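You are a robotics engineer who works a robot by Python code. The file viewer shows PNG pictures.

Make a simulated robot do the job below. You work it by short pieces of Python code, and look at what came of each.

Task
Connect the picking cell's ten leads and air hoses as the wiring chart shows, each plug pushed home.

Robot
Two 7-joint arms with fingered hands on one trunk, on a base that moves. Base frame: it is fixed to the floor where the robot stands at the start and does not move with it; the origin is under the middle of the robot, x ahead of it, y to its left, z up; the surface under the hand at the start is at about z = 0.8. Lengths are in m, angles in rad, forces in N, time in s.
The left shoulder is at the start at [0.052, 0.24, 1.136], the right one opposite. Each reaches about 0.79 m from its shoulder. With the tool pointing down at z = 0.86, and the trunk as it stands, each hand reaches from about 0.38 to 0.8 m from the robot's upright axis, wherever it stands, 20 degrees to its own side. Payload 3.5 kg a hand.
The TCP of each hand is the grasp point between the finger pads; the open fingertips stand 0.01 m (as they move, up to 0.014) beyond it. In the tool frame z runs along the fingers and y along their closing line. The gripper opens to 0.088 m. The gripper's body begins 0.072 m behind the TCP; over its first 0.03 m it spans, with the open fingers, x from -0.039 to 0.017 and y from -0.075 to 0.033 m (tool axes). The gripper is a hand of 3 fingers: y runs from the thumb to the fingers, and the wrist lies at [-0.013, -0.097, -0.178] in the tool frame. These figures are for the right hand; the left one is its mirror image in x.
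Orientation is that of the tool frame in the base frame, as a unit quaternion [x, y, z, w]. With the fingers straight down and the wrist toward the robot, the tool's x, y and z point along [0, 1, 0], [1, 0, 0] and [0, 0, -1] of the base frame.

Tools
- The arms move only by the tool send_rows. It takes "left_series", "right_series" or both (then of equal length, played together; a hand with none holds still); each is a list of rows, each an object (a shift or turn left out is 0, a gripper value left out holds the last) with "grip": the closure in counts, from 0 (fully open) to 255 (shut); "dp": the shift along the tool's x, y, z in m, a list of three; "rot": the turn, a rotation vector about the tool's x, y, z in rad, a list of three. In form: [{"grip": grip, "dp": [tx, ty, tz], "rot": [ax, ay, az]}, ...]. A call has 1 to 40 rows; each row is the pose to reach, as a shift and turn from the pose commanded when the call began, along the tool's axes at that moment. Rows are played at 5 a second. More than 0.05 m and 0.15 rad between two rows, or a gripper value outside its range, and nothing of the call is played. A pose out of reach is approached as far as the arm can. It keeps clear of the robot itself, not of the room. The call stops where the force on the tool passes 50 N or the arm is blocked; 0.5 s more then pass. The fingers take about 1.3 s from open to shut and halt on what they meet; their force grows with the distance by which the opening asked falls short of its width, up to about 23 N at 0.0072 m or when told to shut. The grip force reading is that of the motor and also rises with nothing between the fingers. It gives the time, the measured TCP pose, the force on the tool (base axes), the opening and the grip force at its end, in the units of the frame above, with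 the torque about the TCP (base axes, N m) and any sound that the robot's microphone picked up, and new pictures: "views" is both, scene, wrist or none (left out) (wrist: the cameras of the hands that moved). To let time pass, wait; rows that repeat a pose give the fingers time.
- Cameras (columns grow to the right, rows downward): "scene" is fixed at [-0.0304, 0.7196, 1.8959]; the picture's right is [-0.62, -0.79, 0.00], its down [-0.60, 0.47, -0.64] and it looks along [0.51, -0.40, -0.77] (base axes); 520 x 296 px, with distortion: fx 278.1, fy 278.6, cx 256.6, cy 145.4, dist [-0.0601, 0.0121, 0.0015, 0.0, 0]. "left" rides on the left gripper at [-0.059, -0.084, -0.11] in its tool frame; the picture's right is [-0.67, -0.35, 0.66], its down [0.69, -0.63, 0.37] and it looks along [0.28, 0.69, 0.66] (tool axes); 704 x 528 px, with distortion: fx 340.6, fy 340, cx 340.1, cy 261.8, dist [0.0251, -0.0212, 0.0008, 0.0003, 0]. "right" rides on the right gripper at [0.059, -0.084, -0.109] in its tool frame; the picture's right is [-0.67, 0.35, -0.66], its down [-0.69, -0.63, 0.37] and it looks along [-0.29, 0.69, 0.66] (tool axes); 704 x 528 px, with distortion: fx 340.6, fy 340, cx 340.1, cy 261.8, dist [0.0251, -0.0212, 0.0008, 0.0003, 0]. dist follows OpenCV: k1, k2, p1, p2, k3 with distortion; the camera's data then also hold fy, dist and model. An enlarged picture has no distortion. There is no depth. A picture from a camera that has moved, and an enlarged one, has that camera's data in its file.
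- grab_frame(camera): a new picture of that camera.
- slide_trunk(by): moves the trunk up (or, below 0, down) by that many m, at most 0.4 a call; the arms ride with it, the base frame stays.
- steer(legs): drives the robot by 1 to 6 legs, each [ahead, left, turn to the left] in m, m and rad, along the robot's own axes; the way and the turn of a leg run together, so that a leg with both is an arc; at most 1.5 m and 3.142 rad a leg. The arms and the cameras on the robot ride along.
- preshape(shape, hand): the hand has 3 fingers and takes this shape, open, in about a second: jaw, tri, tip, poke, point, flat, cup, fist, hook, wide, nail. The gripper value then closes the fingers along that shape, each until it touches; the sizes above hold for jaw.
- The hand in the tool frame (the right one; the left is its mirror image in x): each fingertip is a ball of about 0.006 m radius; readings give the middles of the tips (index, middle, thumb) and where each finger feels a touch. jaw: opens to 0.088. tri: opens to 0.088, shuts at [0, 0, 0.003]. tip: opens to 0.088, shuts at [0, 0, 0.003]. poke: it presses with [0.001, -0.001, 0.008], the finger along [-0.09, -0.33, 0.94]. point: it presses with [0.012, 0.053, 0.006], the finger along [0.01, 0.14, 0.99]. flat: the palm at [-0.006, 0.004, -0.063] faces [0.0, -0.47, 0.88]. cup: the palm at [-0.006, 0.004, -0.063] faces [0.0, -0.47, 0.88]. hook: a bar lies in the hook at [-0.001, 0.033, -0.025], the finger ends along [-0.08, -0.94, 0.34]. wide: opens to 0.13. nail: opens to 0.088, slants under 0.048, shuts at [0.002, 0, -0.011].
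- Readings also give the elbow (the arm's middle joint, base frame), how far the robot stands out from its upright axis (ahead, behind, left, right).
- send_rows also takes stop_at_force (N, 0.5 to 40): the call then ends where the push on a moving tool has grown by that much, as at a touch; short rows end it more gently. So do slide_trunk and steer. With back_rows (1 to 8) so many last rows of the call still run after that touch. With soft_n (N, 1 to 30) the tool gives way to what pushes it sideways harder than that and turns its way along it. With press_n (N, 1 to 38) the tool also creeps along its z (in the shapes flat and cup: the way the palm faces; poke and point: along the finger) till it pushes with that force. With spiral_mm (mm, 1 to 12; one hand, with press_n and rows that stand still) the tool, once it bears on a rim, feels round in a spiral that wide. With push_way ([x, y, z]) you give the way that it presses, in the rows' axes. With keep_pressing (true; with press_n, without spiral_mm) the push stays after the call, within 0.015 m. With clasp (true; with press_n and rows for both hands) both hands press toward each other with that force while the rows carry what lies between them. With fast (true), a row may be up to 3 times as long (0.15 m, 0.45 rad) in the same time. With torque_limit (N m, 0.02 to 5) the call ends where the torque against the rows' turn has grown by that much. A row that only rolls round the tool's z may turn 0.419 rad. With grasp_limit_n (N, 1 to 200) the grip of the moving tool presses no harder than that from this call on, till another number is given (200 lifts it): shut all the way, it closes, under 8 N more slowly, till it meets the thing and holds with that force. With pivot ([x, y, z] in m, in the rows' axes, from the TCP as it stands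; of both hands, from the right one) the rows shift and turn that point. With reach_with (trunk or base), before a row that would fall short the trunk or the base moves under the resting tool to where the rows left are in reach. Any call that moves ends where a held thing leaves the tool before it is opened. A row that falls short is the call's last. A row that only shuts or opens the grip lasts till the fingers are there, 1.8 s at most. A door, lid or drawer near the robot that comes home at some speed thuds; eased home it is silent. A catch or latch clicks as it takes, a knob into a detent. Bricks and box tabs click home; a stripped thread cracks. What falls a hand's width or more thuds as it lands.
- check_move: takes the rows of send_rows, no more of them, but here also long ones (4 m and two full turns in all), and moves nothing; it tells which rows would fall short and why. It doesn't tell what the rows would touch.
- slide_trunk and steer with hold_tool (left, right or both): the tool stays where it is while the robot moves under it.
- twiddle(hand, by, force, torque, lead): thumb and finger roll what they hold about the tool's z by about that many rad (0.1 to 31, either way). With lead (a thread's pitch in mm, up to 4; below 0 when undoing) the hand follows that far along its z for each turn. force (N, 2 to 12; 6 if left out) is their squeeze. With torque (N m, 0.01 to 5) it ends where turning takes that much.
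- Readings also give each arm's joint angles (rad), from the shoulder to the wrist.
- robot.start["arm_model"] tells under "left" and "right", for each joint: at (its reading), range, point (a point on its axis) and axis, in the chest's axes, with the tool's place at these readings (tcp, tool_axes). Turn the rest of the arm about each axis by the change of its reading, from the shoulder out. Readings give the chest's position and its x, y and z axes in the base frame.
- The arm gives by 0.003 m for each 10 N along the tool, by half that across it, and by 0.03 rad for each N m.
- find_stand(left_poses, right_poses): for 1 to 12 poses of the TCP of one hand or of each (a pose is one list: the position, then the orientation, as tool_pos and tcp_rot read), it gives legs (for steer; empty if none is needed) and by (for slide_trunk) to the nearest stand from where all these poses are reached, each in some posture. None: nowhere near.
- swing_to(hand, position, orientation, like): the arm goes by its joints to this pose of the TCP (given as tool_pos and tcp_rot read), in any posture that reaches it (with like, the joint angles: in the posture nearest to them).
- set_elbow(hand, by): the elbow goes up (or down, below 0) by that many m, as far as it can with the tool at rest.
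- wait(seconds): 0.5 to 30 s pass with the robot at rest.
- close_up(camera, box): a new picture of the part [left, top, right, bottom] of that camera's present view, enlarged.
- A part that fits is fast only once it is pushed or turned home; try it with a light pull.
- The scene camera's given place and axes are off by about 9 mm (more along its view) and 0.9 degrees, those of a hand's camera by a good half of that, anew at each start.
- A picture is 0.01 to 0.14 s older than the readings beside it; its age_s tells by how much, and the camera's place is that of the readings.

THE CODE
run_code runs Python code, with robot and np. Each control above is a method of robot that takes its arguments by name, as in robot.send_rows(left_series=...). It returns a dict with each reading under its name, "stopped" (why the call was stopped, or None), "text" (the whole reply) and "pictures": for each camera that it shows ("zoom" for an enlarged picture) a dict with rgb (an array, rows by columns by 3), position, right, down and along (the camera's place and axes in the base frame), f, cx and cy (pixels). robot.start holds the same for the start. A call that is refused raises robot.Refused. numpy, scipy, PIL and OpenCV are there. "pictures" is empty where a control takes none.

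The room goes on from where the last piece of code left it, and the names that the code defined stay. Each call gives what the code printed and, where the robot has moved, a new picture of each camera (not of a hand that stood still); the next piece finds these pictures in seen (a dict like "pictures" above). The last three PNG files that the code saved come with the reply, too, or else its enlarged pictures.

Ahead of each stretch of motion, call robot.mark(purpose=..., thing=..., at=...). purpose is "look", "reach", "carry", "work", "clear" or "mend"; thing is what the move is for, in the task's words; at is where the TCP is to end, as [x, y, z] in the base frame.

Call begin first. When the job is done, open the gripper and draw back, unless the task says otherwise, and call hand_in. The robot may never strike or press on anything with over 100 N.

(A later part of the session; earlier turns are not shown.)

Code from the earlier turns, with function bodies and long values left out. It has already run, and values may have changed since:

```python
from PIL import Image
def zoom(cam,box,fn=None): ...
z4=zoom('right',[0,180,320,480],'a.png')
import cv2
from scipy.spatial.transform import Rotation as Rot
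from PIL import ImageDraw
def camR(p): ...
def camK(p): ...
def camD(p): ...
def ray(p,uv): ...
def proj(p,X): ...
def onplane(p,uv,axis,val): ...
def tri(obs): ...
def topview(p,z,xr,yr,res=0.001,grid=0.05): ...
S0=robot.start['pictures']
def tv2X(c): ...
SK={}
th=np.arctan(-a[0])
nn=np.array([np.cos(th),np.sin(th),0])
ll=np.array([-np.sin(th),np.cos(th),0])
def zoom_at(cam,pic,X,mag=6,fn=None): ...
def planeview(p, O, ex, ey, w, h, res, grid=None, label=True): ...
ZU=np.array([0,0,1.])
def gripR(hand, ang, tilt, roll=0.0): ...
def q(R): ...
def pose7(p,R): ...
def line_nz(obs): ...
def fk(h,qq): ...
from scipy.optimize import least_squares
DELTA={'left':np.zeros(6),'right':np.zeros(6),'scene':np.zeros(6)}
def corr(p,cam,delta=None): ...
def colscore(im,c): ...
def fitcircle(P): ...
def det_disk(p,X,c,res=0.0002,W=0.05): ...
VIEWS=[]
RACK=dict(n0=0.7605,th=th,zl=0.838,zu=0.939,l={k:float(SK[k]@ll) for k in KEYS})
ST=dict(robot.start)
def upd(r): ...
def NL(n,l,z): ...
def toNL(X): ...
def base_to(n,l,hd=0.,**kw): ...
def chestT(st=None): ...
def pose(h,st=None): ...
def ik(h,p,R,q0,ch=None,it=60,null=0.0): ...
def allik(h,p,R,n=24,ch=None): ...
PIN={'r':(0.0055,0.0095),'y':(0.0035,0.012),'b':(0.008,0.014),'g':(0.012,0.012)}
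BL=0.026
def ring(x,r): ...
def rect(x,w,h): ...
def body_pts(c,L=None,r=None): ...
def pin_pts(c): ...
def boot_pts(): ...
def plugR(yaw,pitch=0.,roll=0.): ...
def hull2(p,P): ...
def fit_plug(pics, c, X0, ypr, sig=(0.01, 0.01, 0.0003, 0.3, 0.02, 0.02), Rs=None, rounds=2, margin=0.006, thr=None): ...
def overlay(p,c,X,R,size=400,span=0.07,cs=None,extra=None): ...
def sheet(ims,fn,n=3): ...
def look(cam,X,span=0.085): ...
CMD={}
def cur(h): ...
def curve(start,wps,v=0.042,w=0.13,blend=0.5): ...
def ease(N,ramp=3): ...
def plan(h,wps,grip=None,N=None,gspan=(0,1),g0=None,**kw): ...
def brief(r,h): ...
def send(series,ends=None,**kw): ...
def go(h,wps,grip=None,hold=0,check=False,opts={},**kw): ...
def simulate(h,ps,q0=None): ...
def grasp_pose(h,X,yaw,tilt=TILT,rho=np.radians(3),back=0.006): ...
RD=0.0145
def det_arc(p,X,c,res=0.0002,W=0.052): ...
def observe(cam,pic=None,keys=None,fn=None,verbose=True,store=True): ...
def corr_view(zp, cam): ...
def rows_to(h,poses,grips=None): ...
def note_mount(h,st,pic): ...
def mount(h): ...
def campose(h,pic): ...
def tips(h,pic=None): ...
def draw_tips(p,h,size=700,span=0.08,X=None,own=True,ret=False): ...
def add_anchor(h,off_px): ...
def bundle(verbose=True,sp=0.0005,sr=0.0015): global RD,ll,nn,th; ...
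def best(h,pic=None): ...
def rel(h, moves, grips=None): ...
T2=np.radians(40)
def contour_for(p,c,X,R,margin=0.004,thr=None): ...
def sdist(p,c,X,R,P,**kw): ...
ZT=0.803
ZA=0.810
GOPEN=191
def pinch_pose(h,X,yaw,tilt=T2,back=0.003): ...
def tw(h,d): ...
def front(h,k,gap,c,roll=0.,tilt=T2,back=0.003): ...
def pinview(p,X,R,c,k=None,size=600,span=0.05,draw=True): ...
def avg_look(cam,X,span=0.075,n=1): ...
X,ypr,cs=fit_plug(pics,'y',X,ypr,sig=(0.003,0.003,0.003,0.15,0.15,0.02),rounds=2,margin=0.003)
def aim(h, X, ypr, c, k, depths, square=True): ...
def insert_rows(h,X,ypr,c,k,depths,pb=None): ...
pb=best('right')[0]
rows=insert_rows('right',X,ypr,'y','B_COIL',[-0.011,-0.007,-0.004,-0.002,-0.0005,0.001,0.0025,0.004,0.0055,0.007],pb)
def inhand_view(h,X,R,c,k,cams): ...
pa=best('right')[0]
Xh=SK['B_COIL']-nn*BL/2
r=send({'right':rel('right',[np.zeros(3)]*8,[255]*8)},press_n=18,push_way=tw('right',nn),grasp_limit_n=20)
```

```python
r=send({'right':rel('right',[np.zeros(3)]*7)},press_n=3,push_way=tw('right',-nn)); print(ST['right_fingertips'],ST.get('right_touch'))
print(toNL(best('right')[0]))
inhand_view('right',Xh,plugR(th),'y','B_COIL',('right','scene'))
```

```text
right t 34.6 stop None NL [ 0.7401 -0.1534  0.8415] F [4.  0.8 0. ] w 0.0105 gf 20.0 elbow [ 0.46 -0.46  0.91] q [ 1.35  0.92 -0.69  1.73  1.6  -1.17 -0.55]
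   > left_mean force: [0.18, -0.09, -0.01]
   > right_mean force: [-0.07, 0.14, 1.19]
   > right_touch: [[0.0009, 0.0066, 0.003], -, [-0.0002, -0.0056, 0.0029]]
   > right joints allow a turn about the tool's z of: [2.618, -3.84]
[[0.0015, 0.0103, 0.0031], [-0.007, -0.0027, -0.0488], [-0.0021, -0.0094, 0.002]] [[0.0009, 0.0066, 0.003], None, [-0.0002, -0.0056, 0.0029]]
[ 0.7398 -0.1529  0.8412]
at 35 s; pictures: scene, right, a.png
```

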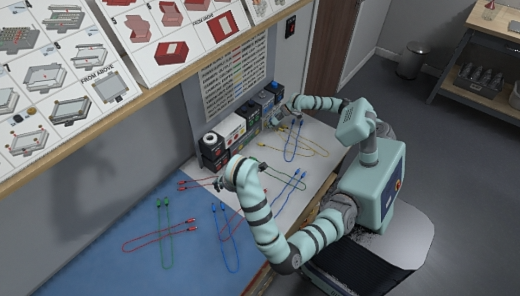

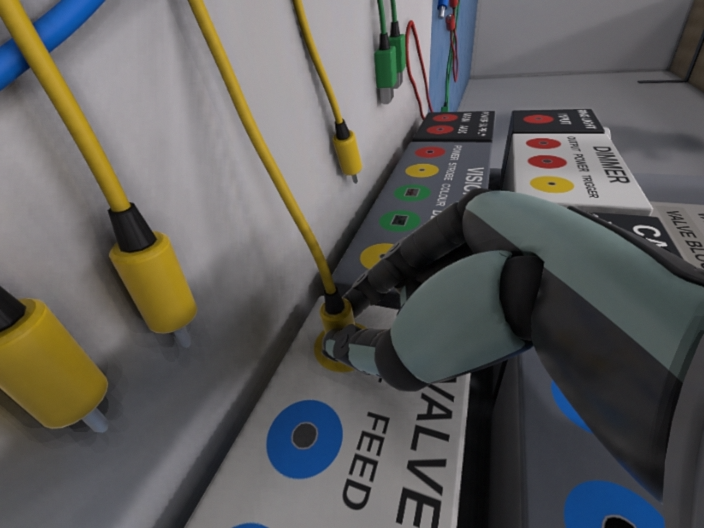

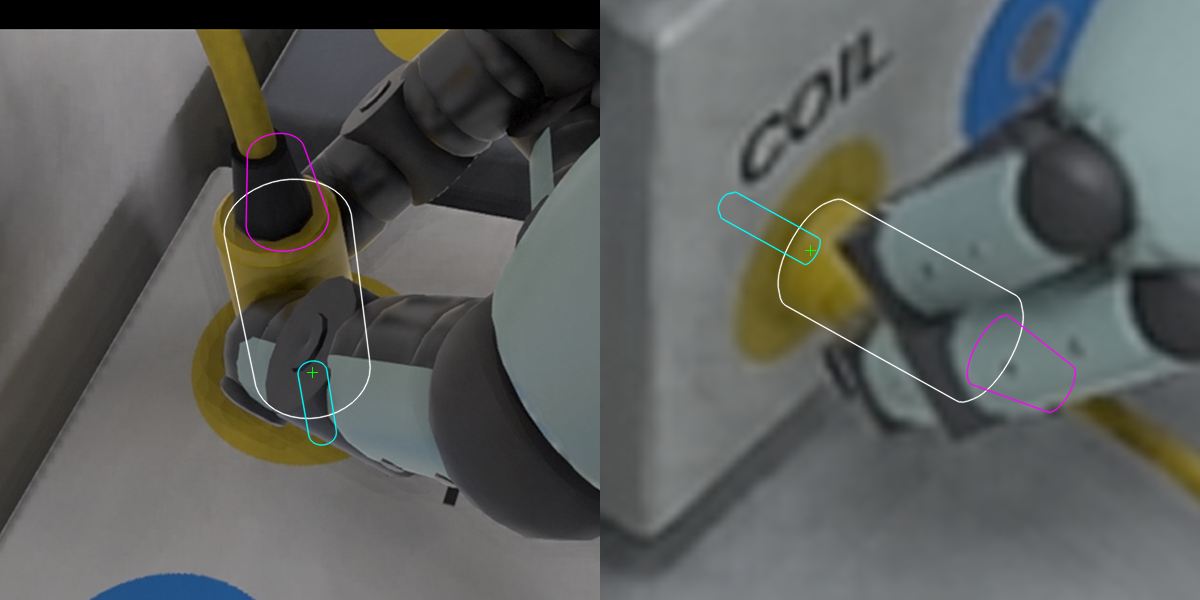

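```python
PL={}
def measure(nm,c,X0,yaw,cams,show=True,margin=0.007,sz=0.0007,fn='a.png'):
    X0=np.array([X0[0],X0[1],ZA]); pics=[]
    for cm in cams:
        p=look(cm,X0,0.09)
        if p is not None: pics.append(corr_view(p,cm))
    X,ypr,cs=fit_plug(pics,c,X0,(yaw,0,0),sig=(0.008,0.008,sz,0.3,0.01,0.01),rounds=3,margin=margin)
    PL[nm]=(c,X,ypr[0]); print(nm,'NL',toNL(X),'yaw rel',round(np.degrees(ypr[0]-th),1))
    ims=[overlay(p,c,X,plugR(*ypr),400,0.08,cs=cc) for p,cc in zip(pics,cs)]
    if show: sheet(ims,fn,4)
    return ims
def tv(cam='scene',nr=(0.3,0.95),lr=(-0.45,0.75),res=0.001,fn='b.png',z=0.806,hi=True):
    O=NL(np.mean(nr),np.mean(lr),z); w=lr[1]-lr[0]; h=nr[1]-nr[0]
    pic=corr(robot.grab_frame(camera=cam)['pictures'][cam],cam); im=planeview(pic,O,-ll,nn,w,h,res)
    if hi:
        us=np.arange(-w/2,w/2,res)+res/2; vs=-(np.arange(-h/2,h/2,res)+res/2); U,V=np.meshgrid(us,vs)
        P=O+U.reshape(-1,1)*-ll+V.reshape(-1,1)*nn; uv=proj(pic,P); H,W=pic['rgb'].shape[:2]
        ok=(uv[:,0]>0)&(uv[:,0]<W)&(uv[:,1]>0)&(uv[:,1]<H); lo,up=uv[ok].min(0),uv[ok].max(0); bw,bh=W/3.2,H/3.2
        for x0 in np.arange(lo[0],up[0],bw*0.85):
            for y0 in np.arange(lo[1],up[1],bh*0.85):
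                x0_,y0_=min(x0,W-bw),min(y0,H-bh)
                zp=corr(zoom(cam,[float(x0_),float(y0_),float(x0_+bw),float(y0_+bh)]),cam); u2=proj(zp,P).astype(np.float32); Hh,Ww=zp['rgb'].shape[:2]
                m=((u2[:,0]>2)&(u2[:,0]<Ww-3)&(u2[:,1]>2)&(u2[:,1]<Hh-3)).reshape(U.shape)
                t=cv2.remap(zp['rgb'],u2[:,0].reshape(U.shape),u2[:,1].reshape(U.shape),cv2.INTER_LINEAR); im[m]=t[m]
    I=Image.fromarray(im); d=ImageDraw.Draw(I,'RGBA')
    for x in np.arange(np.ceil(nr[0]/0.05)*0.05,nr[1],0.05):
        r=(nr[1]-x)/res; d.line([(0,r),(im.shape[1],r)],fill=(255,255,255,50)); d.text((2,r),'%.2f'%x,fill=(255,255,0,255))
    for y in np.arange(np.ceil(lr[0]/0.05)*0.05,lr[1],0.05):
        c=(lr[1]-y)/res; d.line([(c,0),(c,im.shape[0])],fill=(255,255,255,50)); d.text((c,2),'%.2f'%y,fill=(255,255,0,255))
    I.save(fn)
measure('Y1a','y',[0.6928,0.1264],np.radians(35.5),('right','scene')); tv()
```

```text
Y1a NL [ 0.7034 -0.0453  0.8095] yaw rel 21.6
at 35 s; pictures: a.png, b.png
```

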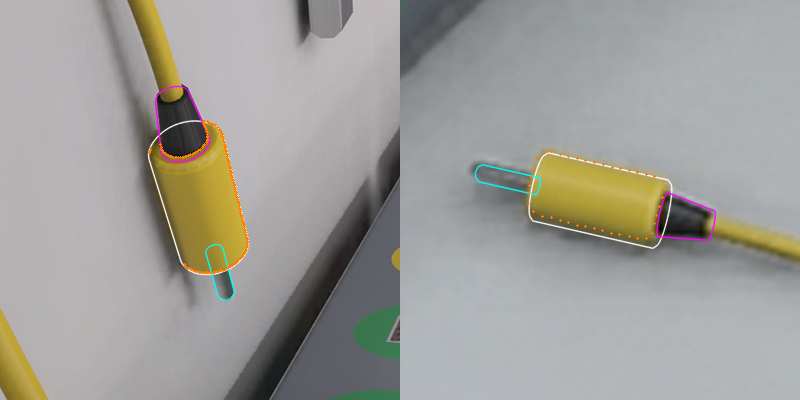

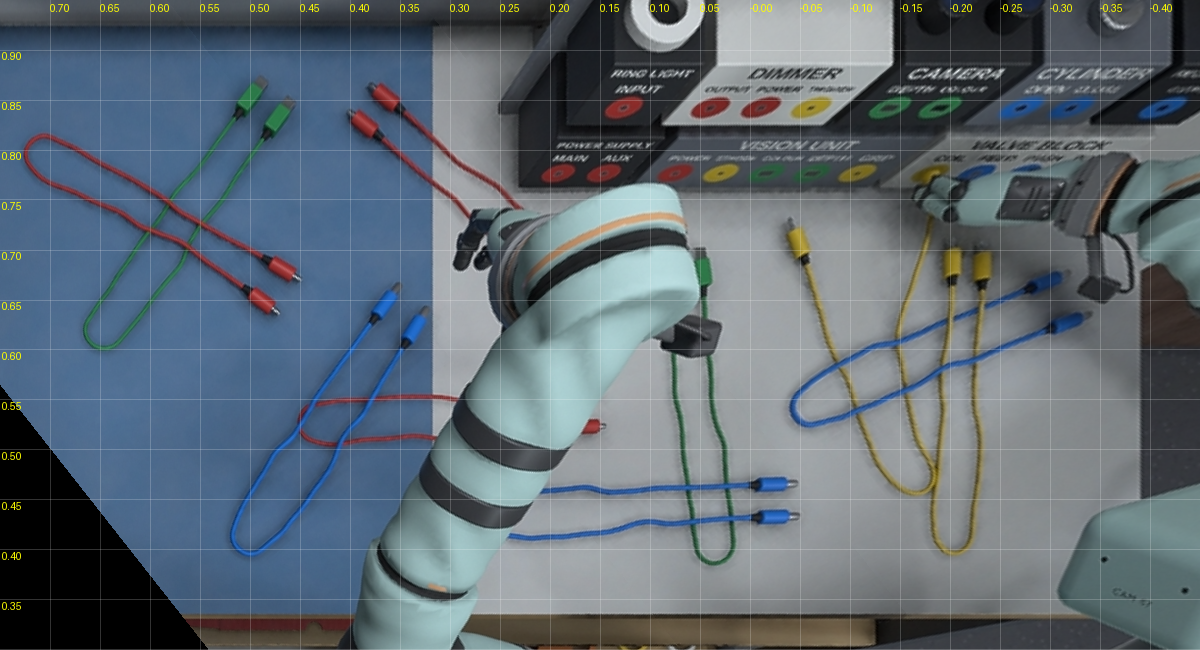

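```python
def release(h,k,g=GOPEN):
    robot.mark(purpose='clear',thing='plug in '+k,at=[float(v) for v in pose(h)[0]+ZU*0.02-nn*0.017])
    p,R=best(h); d=-R[:,2]
    mv=[np.zeros(3),np.zeros(3),d*0.004,d*0.013,d*0.026]
    r=send({h:rel(h,mv,[g]*5)}); return r
def reach(h,nm,via=[],tilt=T2,back=0.003,hover=0.035,v=0.04,check=False,g=GOPEN,gspan=(0,0.6),stop=0.002):
    c,X,yaw=PL[nm]; pg,Rg=pinch_pose(h,X,yaw,tilt,back); CMD[h]=best(h)
    rows,ps=plan(h,via+[(pg+ZU*hover,Rg),(pg+ZU*stop,Rg)],grip=g,gspan=gspan,v=v)
    if check:
        print(len(rows),robot.check_move(**{h+'_series':rows[:40]})['text']); print(simulate(h,ps)); CMD.pop(h); return
    robot.mark(purpose='reach',thing=NAME[c]+' plug',at=[float(v) for v in pg])
    r=send({h:rows},{h:ps[-1]}); return r
NAME={'y':'yellow lead','r':'red lead','g':'green lead','b':'blue air hose'}
def straddle(h,nm,cams,fit=True):
    c,X,yaw=PL[nm]; pics=[look(cm,X,0.08) for cm in cams]; pics=[p for p in pics if p is not None]; ypr=(yaw,0,0); cs=[None]*len(pics)
    Rp=plugR(yaw); p,R=best(h,pics[0]); print('tips vs plug',np.round((p+np.array(ST[h+'_fingertips'])@R.T-X)@Rp*1000,1)[[0,2]].tolist())
    sheet([overlay(p,c,X,Rp,450,0.07) for p in pics],'a.png')
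PL['Y1a']=('y',NL(0.703,-0.046,ZA),th+np.radians(21.5))
release('right','VALVE BLOCK: COIL')
reach('right','Y1a',v=0.025); straddle('right','Y1a',('right','scene'))
```

```text
right t 37.8 stop None NL [ 0.7219 -0.1531  0.8613] F [-0.4  0.1  0.7] w 0.0192 gf 0.1 elbow [ 0.45 -0.47  0.92] q [ 1.37  0.96 -0.68  1.81  1.62 -1.2  -0.46]
   > right joints allow a turn about the tool's z of: [2.793, -3.84]
right t 39.8 stop None NL [ 0.7015 -0.0478  0.8148] F [ 0.  -0.2  0. ] w 0.0203 gf 0.1 elbow [ 0.48 -0.4   0.89] q [ 1.38  0.7  -0.76  1.66  1.67 -1.16 -0.82]
   > right joints allow a turn about the tool's z of: [1.92, -4.712]
   err [ 1.3 -0.7  1.3] [-5.5  2.9 -0.3]
tips vs plug [[0.4, 17.7, 1.1], [0.4, -16.7, 2.6]]
at 40 s; pictures: scene, right, a.png
```

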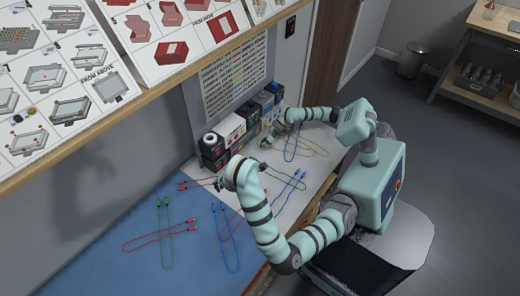

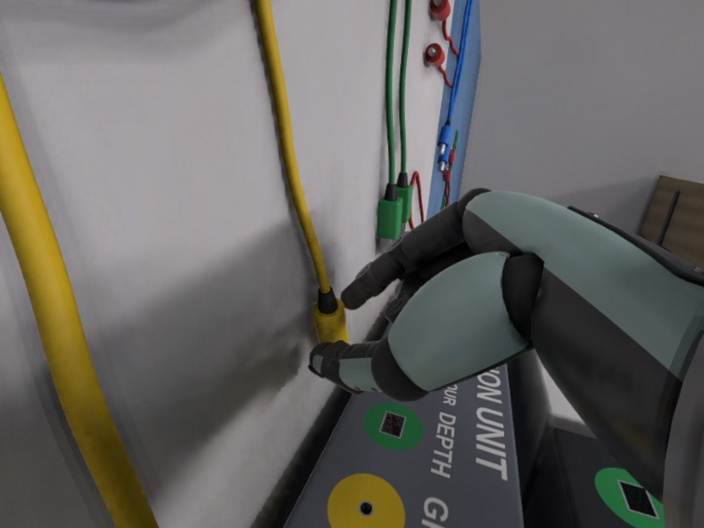

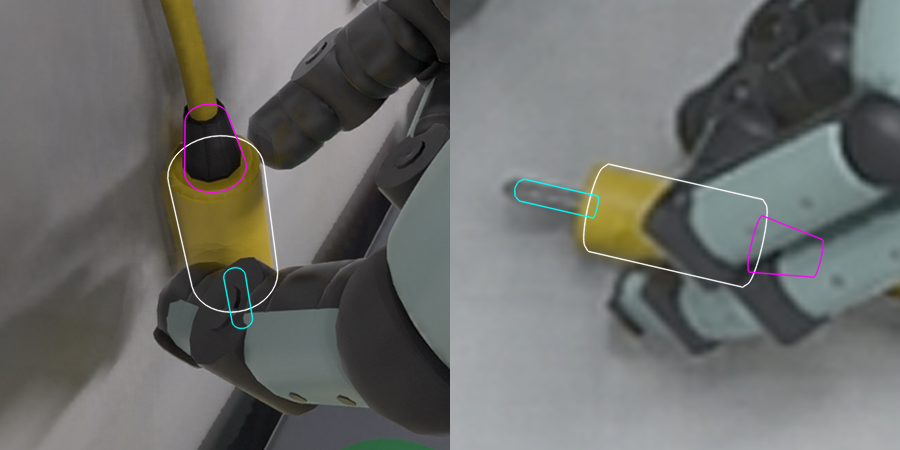

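```python
def localize(cam,verbose=True):
    n=len(VIEWS); observe(cam,verbose=False)
    if len(VIEWS)==n: print('no discs seen by',cam); return
    v=VIEWS[-1]; R=camR(v['pic']); o=np.array(v['pic']['position']); A=v['arcs']
    P=np.array([SK[k] for k in A for _ in A[k]]); ua=np.vstack(list(A.values()))
    def res(dv):
        d=DELTA[cam]+dv; Rd=Rot.from_rotvec(d[3:]).as_matrix(); oc=o+R.T@d[:3]; D=ua@Rd.T@R; s=(RACK['n0']-oc@nn)/(D@nn)
        e=np.linalg.norm(oc+D*s[:,None]-P,axis=1)-RD
        return np.r_[e/(0.00008+0.0006*s),dv[:3]/0.0006,dv[3:]/0.0015]
    r=least_squares(res,np.zeros(6),x_scale=1e-3,loss='soft_l1',f_scale=2.0); v['d']=r.x
    if verbose: print('localize',cam,list(A),np.round(r.x*1000,1),'cost',round(r.cost,1))
def pinch(h,force=12,shift=None):
    d=np.zeros(3) if shift is None else shift
    r=send({h:rel(h,[d]*7,[None,None,None,205,225,255,255])},press_n=2.5,push_way=tw(h,-ZU),grasp_limit_n=force)
    print('tips',ST[h+'_fingertips']); return r
def carry(h,k,c,via=None,v=0.03,gap=0.015,lift=0.035,roll=0.,tilt=T2,check=False,opts={}):
    pf,Rf=front(h,k,gap,c,roll,tilt); CMD[h]=p0,R0_=best(h)
    wps=([(p0+ZU*lift,R0_)] if lift else [])+(via or [])+[(pf,Rf)]
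    if check: ps=go(h,wps,v=v,check=True); print(simulate(h,ps)); CMD.pop(h); return
    robot.mark(purpose='carry',thing=NAME[c]+' plug to '+LABEL[k],at=[float(v) for v in pf])
    return go(h,wps,v=v,opts=opts)
LABEL={'RL_IN':'RING LIGHT: INPUT','PS_MAIN':'POWER SUPPLY: MAIN','PS_AUX':'POWER SUPPLY: AUX','D_OUT':'DIMMER: OUTPUT','D_POW':'DIMMER: POWER','D_TRIG':'DIMMER: TRIGGER','V_POW':'VISION UNIT: POWER','V_STR':'VISION UNIT: STROBE','V_COL':'VISION UNIT: COLOUR','V_DEP':'VISION UNIT: DEPTH','V_GRIP':'VISION UNIT: GRIP','C_DEP':'CAMERA: DEPTH','C_COL':'CAMERA: COLOUR','B_COIL':'VALVE BLOCK: COIL','B_FEED':'VALVE BLOCK: FEED','B_PUSH':'VALVE BLOCK: PUSH','B_PULL':'VALVE BLOCK: PULL','Y_OPEN':'CYLINDER: OPEN','Y_CLOSE':'CYLINDER: CLOSE','R_OUT':'REGULATOR: OUTPUT'}
IH={}
def align(h,k,c,cams,init=None,loc=True,thr=None):
    if loc:
        for cm in cams:
            if cm!='scene': localize(cm)
    p,R=best(h); X0=p+nn*0.003; y0=(th,0,0)
    if init is not None: X0,y0=init
    pics=[]
    for cm in cams:
        q_=avg_look(cm,X0+nn*(0.003 if cm==h else 0.012),0.075,4 if cm=='scene' else 1); pics.append(corr_view(q_,cm))
    X,ypr,cs=fit_plug(pics,c,X0,y0,sig=(0.003,0.002,0.002,0.07,0.1,0.08 if c=='g' else 0.01),Rs=plugR(th),rounds=3,margin=0.004,thr=thr); Rp=plugR(*ypr)
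    T=X+Rp@np.array([BL/2+PIN[c][1],0,0])
    print('in hand: centre-TCP',np.round(toNL(X-p)*1000,1),'ypr',np.round(np.degrees(ypr-[th,0,0]),1),'tip-socket',np.round(toNL(T-SK[k])*1000,1))
    IH.update(h=h,k=k,c=c,X=X,ypr=ypr,pics=pics,pb=p)
    ims=[overlay(pics[0],c,X,Rp,500,0.05,cs=cs[0],extra=[SK[k]])]
    for q_,cc in zip(pics[1:],cs[1:]): ims+=[pinview(q_,X,Rp,c,k,500,0.06,False)[0],pinview(q_,X,Rp,c,k,500,0.06)[0]]
    sheet(ims,'a.png',3)
pinch('right')
carry('right','V_GRIP','y',v=0.02); align('right','V_GRIP','y',('right','scene'))
```

```text
right t 42.6 stop None NL [ 0.7015 -0.0468  0.8102] F [-0.4  0.1  3.1] w 0.0096 gf 11.8 elbow [ 0.48 -0.4   0.88] q [ 1.38  0.7  -0.76  1.66  1.66 -1.15 -0.82]
   > left_mean force: [0.15, 0.09, -0.04]
   > right_mean force: [0.23, 0.01, 1.69]
   > right_touch: [[0.0011, 0.006, 0.0036], -, [-0.0001, -0.0084, 0.0023]]
   > right joints allow a turn about the tool's z of: [1.92, -4.712]
tips [[0.0009, 0.0085, 0.0031], [-0.0072, -0.002, -0.0492], [-0.0004, -0.0116, 0.002]]
right t 44.3 stop None NL [ 0.7119 -0.0811  0.8393] F [ 0.8 -0.2 -0.1] w 0.0096 gf 12.0 elbow [ 0.48 -0.43  0.9 ] q [ 1.41  0.78 -0.78  1.82  1.35 -1.21 -0.24]
   > right_touch: [[0.0012, 0.0065, 0.0023], -, [-0.0003, -0.0078, 0.0019]]
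   > right joints allow a turn about the tool's z of: [2.269, -4.014]
   err [-0.2 -0.2 -1.3] [ 8.3 -0.6  6.5]
localize right ['RL_IN', 'PS_MAIN', 'PS_AUX', 'D_OUT', 'V_POW', 'V_STR', 'V_GRIP', 'C_COL'] [-0.5  0.8 -1.2 -0.5  1.5 -0.3] cost 6.3
in hand: centre-TCP [ 2.8 -2.2 -0.1] ypr [ 1.4  1.1 -0. ] tip-socket [-14.6  -1.5  -0.3]
at 44 s; pictures: scene, right, a.png
```

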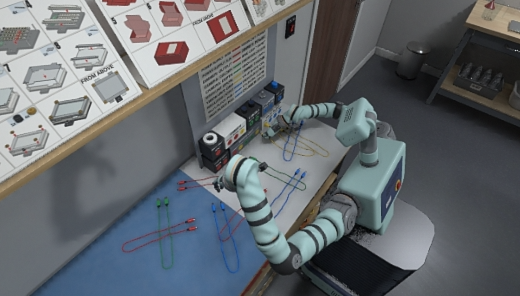

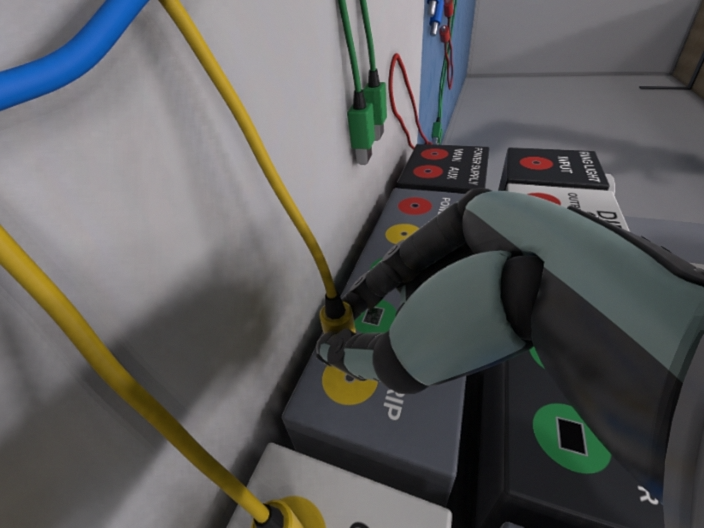

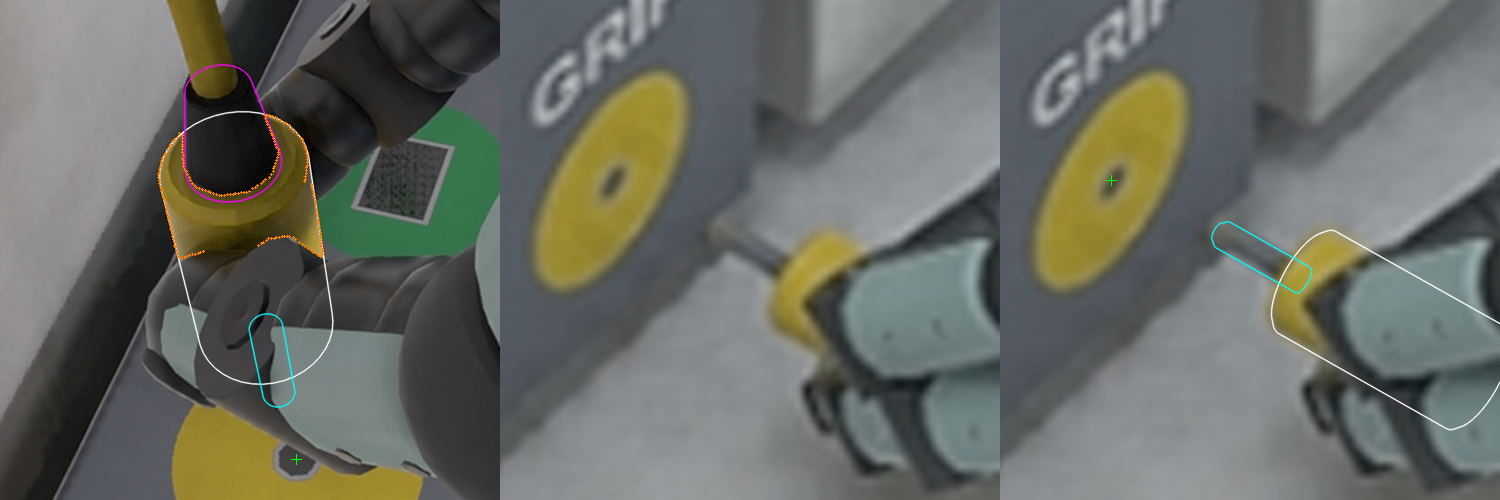

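```python
def enter(dep=0.006,dX=None,show=True,stopf=4.0,cams=None):
    h,k,c=IH['h'],IH['k'],IH['c']; X=IH['X']+(0 if dX is None else dX); ypr=IH['ypr']; pb=IH['pb']
    robot.mark(purpose='work',thing=NAME[c]+' plug into '+LABEL[k],at=[float(v) for v in SK[k]-nn*0.016])
    T=X+plugR(*ypr)@np.array([BL/2+PIN[c][1],0,0]); g0=(T-SK[k])@nn
    ds=[g0+(-0.002-g0)*u for u in (0.2,0.5,0.8,1.0)]+list(np.arange(-0.0005,dep+1e-4,0.0015))
    r=send({h:insert_rows(h,X,ypr,c,k,ds,pb)},stop_at_force=stopf)
    pa=best(h)[0]; W=aim(h,X,ypr,c,k,ds)[3]; Tn=pa+W@(T-pb); IH['depth']=(Tn-SK[k])@nn
    print('tip now',np.round(toNL(Tn-SK[k])*1000,1),'tips',ST[h+'_fingertips'][0],ST[h+'_fingertips'][2])
    if show: inhand_view(h,Tn-nn*(BL/2+PIN[c][1]),plugR(th),c,k,cams or ([h]+(['scene'] if h=='right' else ['right'])))
    return r
def push(force=16,n=9,grip=20,adv=None):
    h,k,c=IH['h'],IH['k'],IH['c']; rem=max(0,PIN[c][1]-IH['depth']-0.001) if adv is None else adv
    mv=[nn*rem*min(1,(i+1)/5) for i in range(n)]
    r=send({h:rel(h,mv,[255]*n)},press_n=force,push_way=tw(h,nn),grasp_limit_n=grip)
    print('TCP to face',round((SK[k]-best(h)[0])@nn*1000,1),'tips',ST[h+'_fingertips'][0],ST[h+'_fingertips'][2]); return 'heard' in r['text']
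def tug():
    h,k=IH['h'],IH['k']
    r=send({h:rel(h,[np.zeros(3)]*6)},press_n=3,push_way=tw(h,-nn)); print('TCP to face',round((SK[k]-best(h)[0])@nn*1000,1)); return r
enter()
```

```text
right t 46.5 stop None NL [ 0.7311 -0.0783  0.8405] F [-4.7  0.5  0.3] w 0.0096 gf 12.3 elbow [ 0.49 -0.41  0.91] q [ 1.45  0.75 -0.79  1.72  1.37 -1.21 -0.28]
   > right_touch: [[0.0009, 0.006, 0.0037], -, [0.001, -0.0076, 0.0016]]
   > right joints allow a turn about the tool's z of: [2.269, -4.014]
tip now [3.  0.6 1.1] tips [0.0009, 0.0085, 0.0031] [0.0008, -0.0119, 0.0019]
at 46 s; pictures: scene, right, a.png
```

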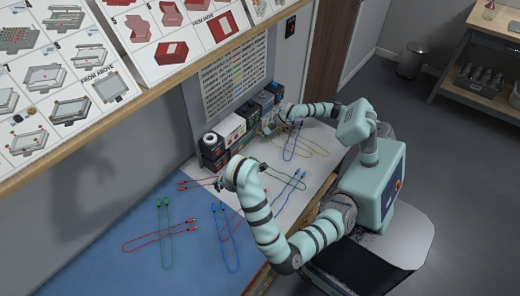

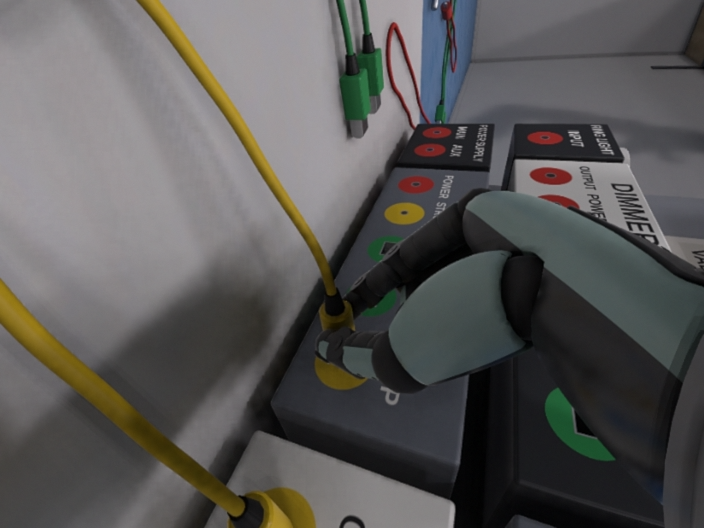

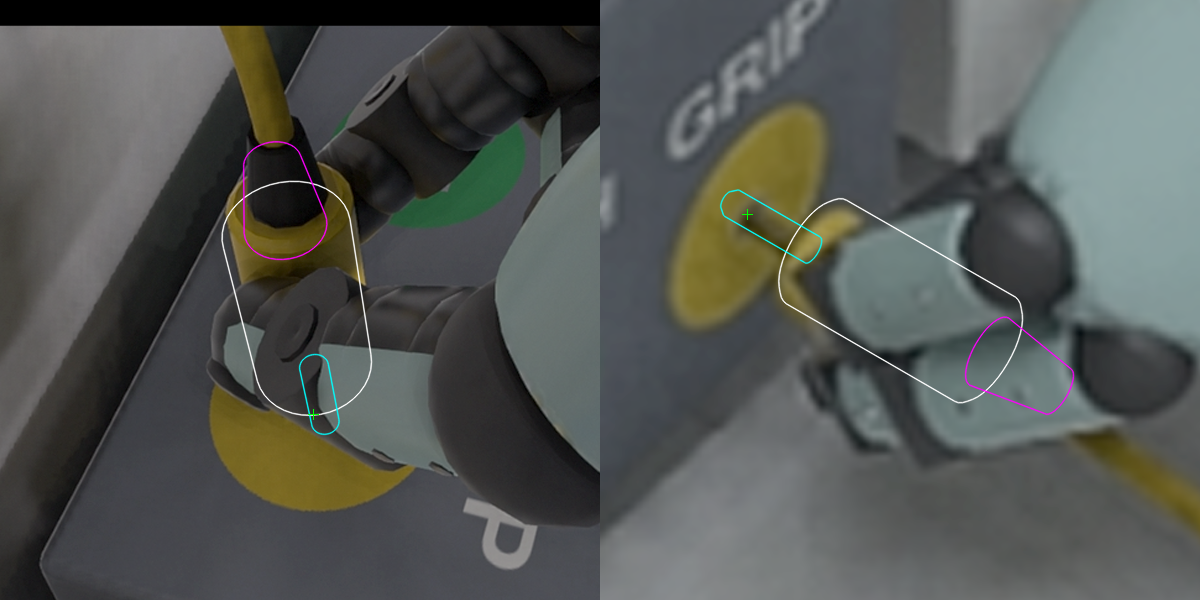

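```python
def feel(force=16,sp=2,grip=20,n=3):
    h,k,c=IH['h'],IH['k'],IH['c']
    r=send({h:rel(h,[np.zeros(3)]*n,[255]*n)},press_n=force,push_way=tw(h,nn),grasp_limit_n=grip,spiral_mm=sp)
    print('TCP to face',round((SK[k]-best(h)[0])@nn*1000,1),'tips',ST[h+'_fingertips'][0],ST[h+'_fingertips'][2]); return 'heard' in r['text']
ok=feel(); print(ok)
inhand_view('right',SK['V_GRIP']-nn*BL/2,plugR(th),'y','V_GRIP',('right','scene'))
```

```text
right t 64.2 stop None NL [ 0.7378 -0.0787  0.8407] F [-9.6 -1.7  0. ] w 0.007 gf 20.1 elbow [ 0.49 -0.41  0.91] q [ 1.47  0.74 -0.79  1.67  1.41 -1.21 -0.3 ]
   > left_mean force: [-0.04, 0.01, -0.02]
   > right_mean force: [-5.92, -2.55, -0.62]
   > right_touch: [[0.0008, 0.0064, 0.0029], -, [-0.0005, -0.007, 0.002]]
   > right joints allow a turn about the tool's z of: [2.443, -3.84]
   > the right tool went since the first touch: [0.0035, 0.0006, 0.0005]
TCP to face 18.4 tips [0.0009, 0.0085, 0.0031] [-0.0005, -0.0118, 0.0022]
False
at 64 s; pictures: scene, right, a.png
```

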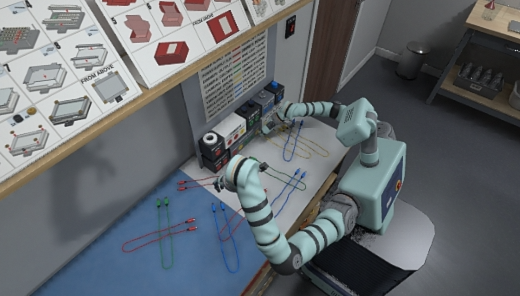

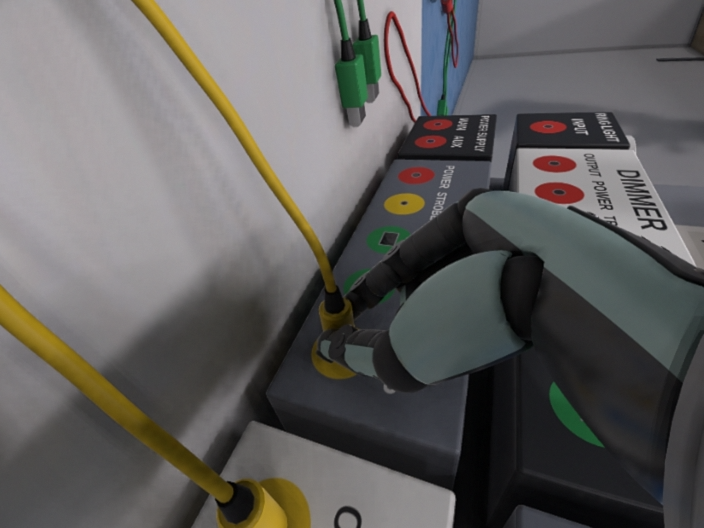

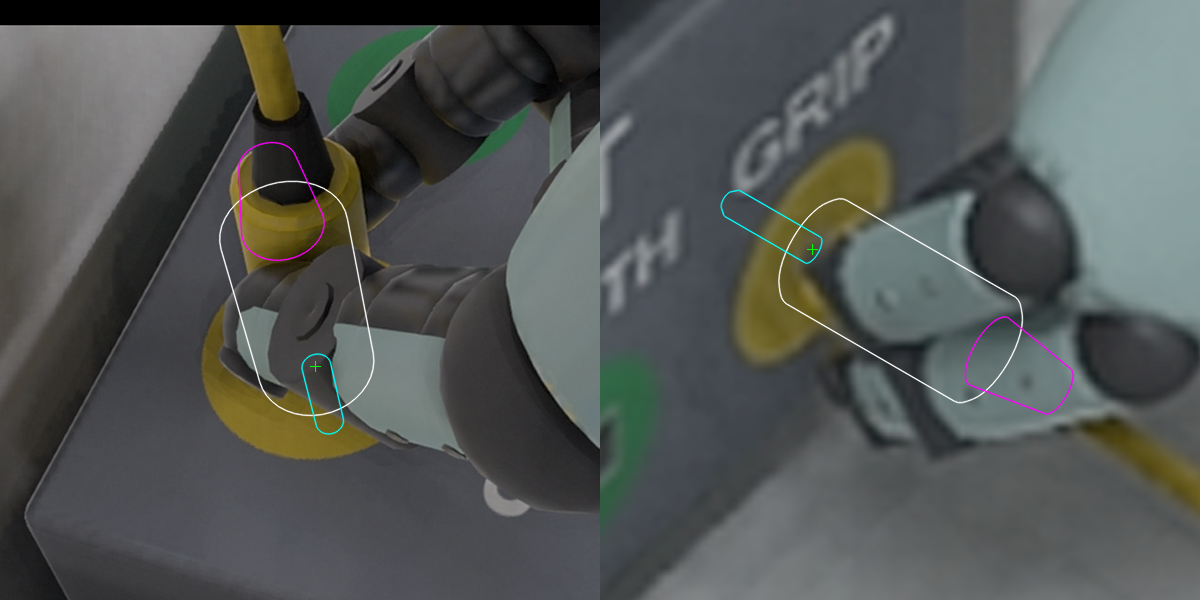

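```python
ok=push(force=18,n=8,adv=0.003); print(ok)
inhand_view('right',SK['V_GRIP']-nn*BL/2,plugR(th),'y','V_GRIP',('right','scene'))
```

```text
right t 66.0 stop None NL [ 0.7445 -0.0777  0.842 ] F [-16.9  -2.5  -1.7] w 0.0078 gf 19.8 elbow [ 0.49 -0.4   0.91] q [ 1.48  0.73 -0.79  1.64  1.42 -1.2  -0.33]
   > left_mean force: [0.02, 0.17, -0.04]
   > right_mean force: [-15.22, -6.08, -1.74]
   > right_touch: [[0.0003, 0.0063, 0.0029], -, [0.0013, -0.0076, 0.0022]]
   > right joints allow a turn about the tool's z of: [2.443, -3.84]
   > heard: snap
TCP to face 11.4 tips [0.0009, 0.0085, 0.0031] [0.0011, -0.0105, 0.0022]
True
at 66 s; pictures: scene, right, a.png
```

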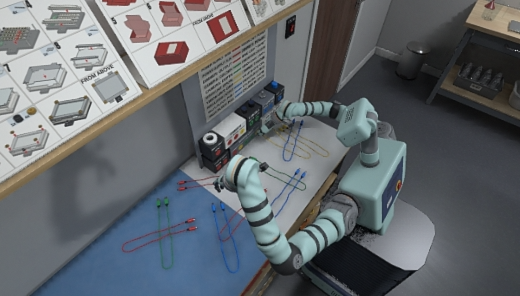

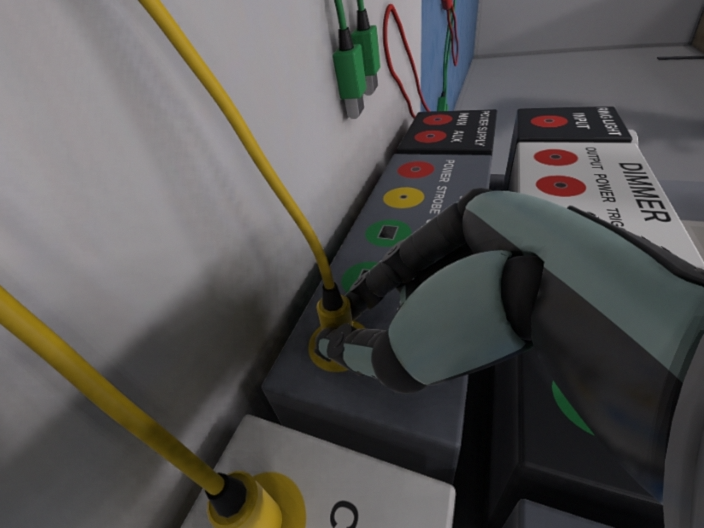

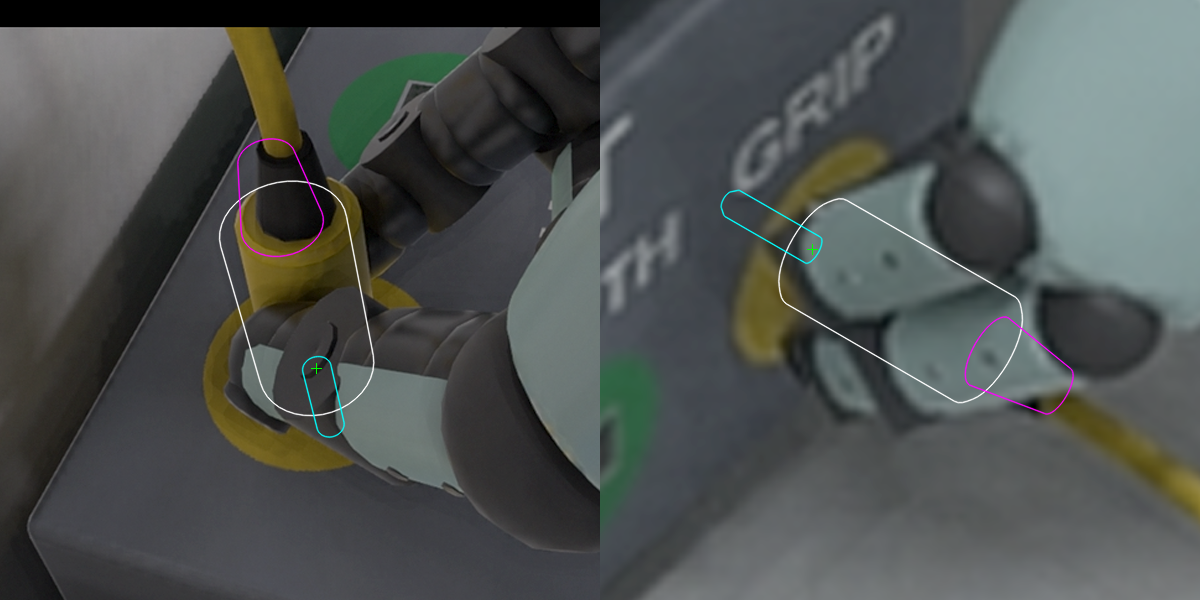

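```python
tug()
for nm,n_,l_ in (('G2a',0.68,0.092),('G2b',0.683,0.057)):
    X0=NL(n_,l_,ZA); zr=look('right',X0,0.07); zs=look('scene',X0,0.07)
    if nm=='G2a': Image.fromarray((255*(zr['rgb']/255.)**0.7).astype(np.uint8)).save('b.png')
# start pictures also show them, unmoved
ims=measure('G2b','g',NL(0.683,0.057,ZA),th+np.radians(6),('right','scene'),show=False)
ims+=measure('G2a','g',NL(0.68,0.092,ZA),th+np.radians(6),('right','scene'),show=False)
sheet(ims,'a.png',4)
```

```text
right t 67.7 stop None NL [ 0.7393 -0.0802  0.8413] F [ 5.2 -2.8 -0.4] w 0.0071 gf 20.0 elbow [ 0.49 -0.41  0.91] q [ 1.47  0.74 -0.8   1.68  1.4  -1.21 -0.29]
   > left_mean force: [0.09, 0.06, 0.07]
   > right_mean force: [1.38, -2.16, -0.65]
   > right_touch: [[0.0006, 0.0064, 0.0028], -, [-0.0014, -0.0071, 0.0019]]
   > right joints allow a turn about the tool's z of: [2.443, -3.84]
TCP to face 16.3
G2b NL [0.6722 0.0528 0.8103] yaw rel 8.2
G2a NL [0.6739 0.0775 0.8123] yaw rel 9.4
at 68 s; pictures: scene, right, b.png, a.png
```

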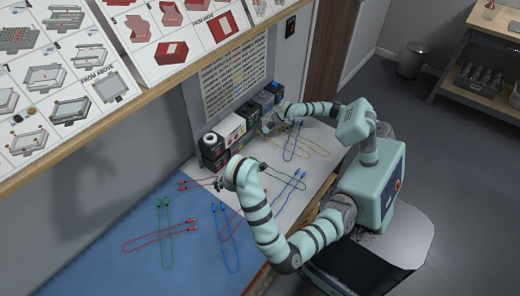

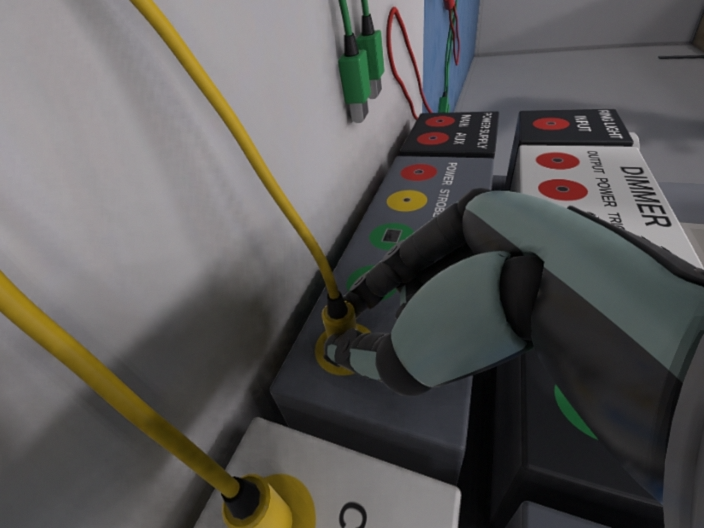

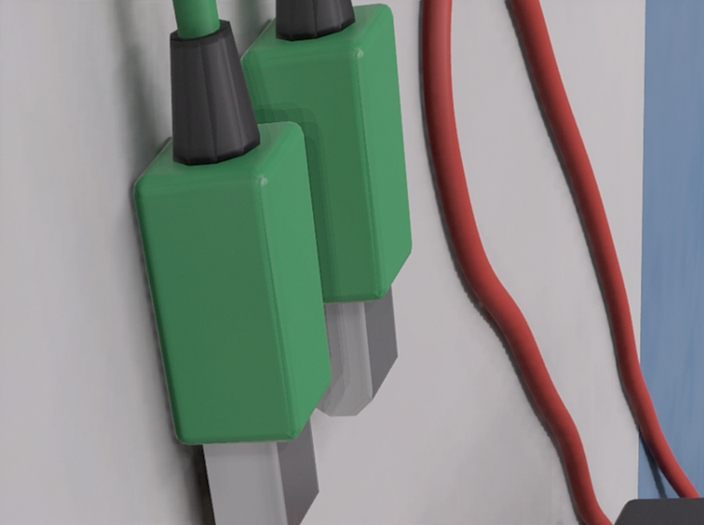

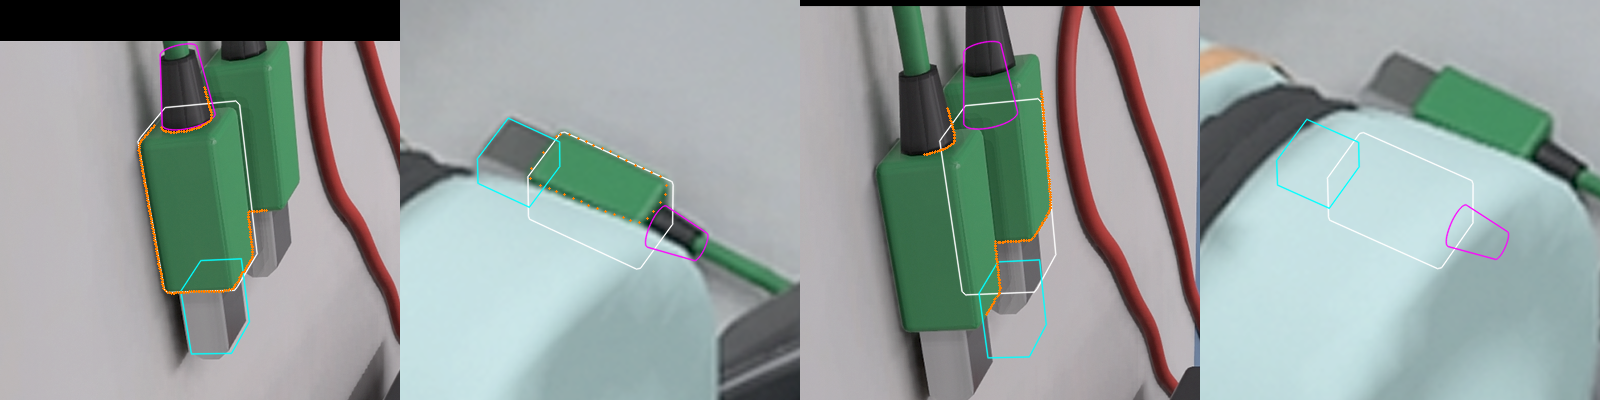

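```python
z4c=corr(z4,'right',DELTA['right']+VIEWS[1]['d']); L0c=corr(S0['left'],'left',DELTA['left']+VIEWS[0]['d'])
zr=look('right',NL(0.675,0.06,ZA),0.08); zs=look('scene',NL(0.675,0.06,ZA),0.08)
for gh,gw,bl in ((0.014,0.014,0.026),(0.013,0.014,0.026),(0.012,0.014,0.026),(0.012,0.015,0.026),(0.011,0.015,0.026)):
    GH,GW,BL=gh,gw,bl
    X,ypr,cs=fit_plug([z4c,zr],'g',NL(0.673,0.054,ZT+gh/2),(th+0.13,0,0),sig=(0.005,0.005,0.003,0.2,0.01,0.01),rounds=2,margin=0.003)
    e=[sdist(p,'g',X,plugR(*ypr),cc[0])/cc[1]*1000 for p,cc in zip([z4c,zr],cs)]
    print(gh,gw,toNL(X),np.degrees(ypr[0]-th),[(round(float(np.mean(abs(a)<0.25)),2),round(float(np.median(a)),2)) for a in e])
GH,GW,BL=0.012,0.014,0.026
ims=[]
for nm,n_,l_ in (('G2b',0.673,0.054),('G2a',0.67,0.09)):
    pics=[z4c,L0c]+([zr] if nm=='G2b' else [])
    X,ypr,cs=fit_plug(pics,'g',NL(n_,l_,ZT+GH/2),(th+0.13,0,0),sig=(0.005,0.005,0.001,0.2,0.01,0.01),rounds=3,margin=0.005); print(nm,toNL(X),np.degrees(ypr[0]-th)); PL[nm]=('g',X,ypr[0])
    ims+=[overlay(p,'g',X,plugR(*ypr),450,0.07,cs=cc) for p,cc in zip([z4c,L0c,zr],cs+[None])]
sheet(ims,'a.png',3)
```

```text
0.014 0.014 [0.6722 0.0522 0.8106] 9.43631121671115 [(0.27, -0.34), (0.52, -0.02)]
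0.013 0.014 [0.6724 0.0523 0.8101] 9.240798156942981 [(0.29, -0.32), (0.69, 0.03)]
0.012 0.014 [0.673  0.0523 0.8098] 9.309120459607007 [(0.32, -0.24), (0.21, 0.22)]
0.012 0.015 [0.6728 0.0522 0.81  ] 11.05065504352804 [(0.15, -0.76), (0.31, 0.16)]
0.011 0.015 [0.6731 0.0517 0.8099] 8.65232169417948 [(0.19, -0.54), (0.18, 0.3)]
G2b [0.673  0.0523 0.8098] 9.283873476143803
G2a [0.6698 0.0866 0.8088] 10.049454135269194
at 68 s; pictures: a.png
```

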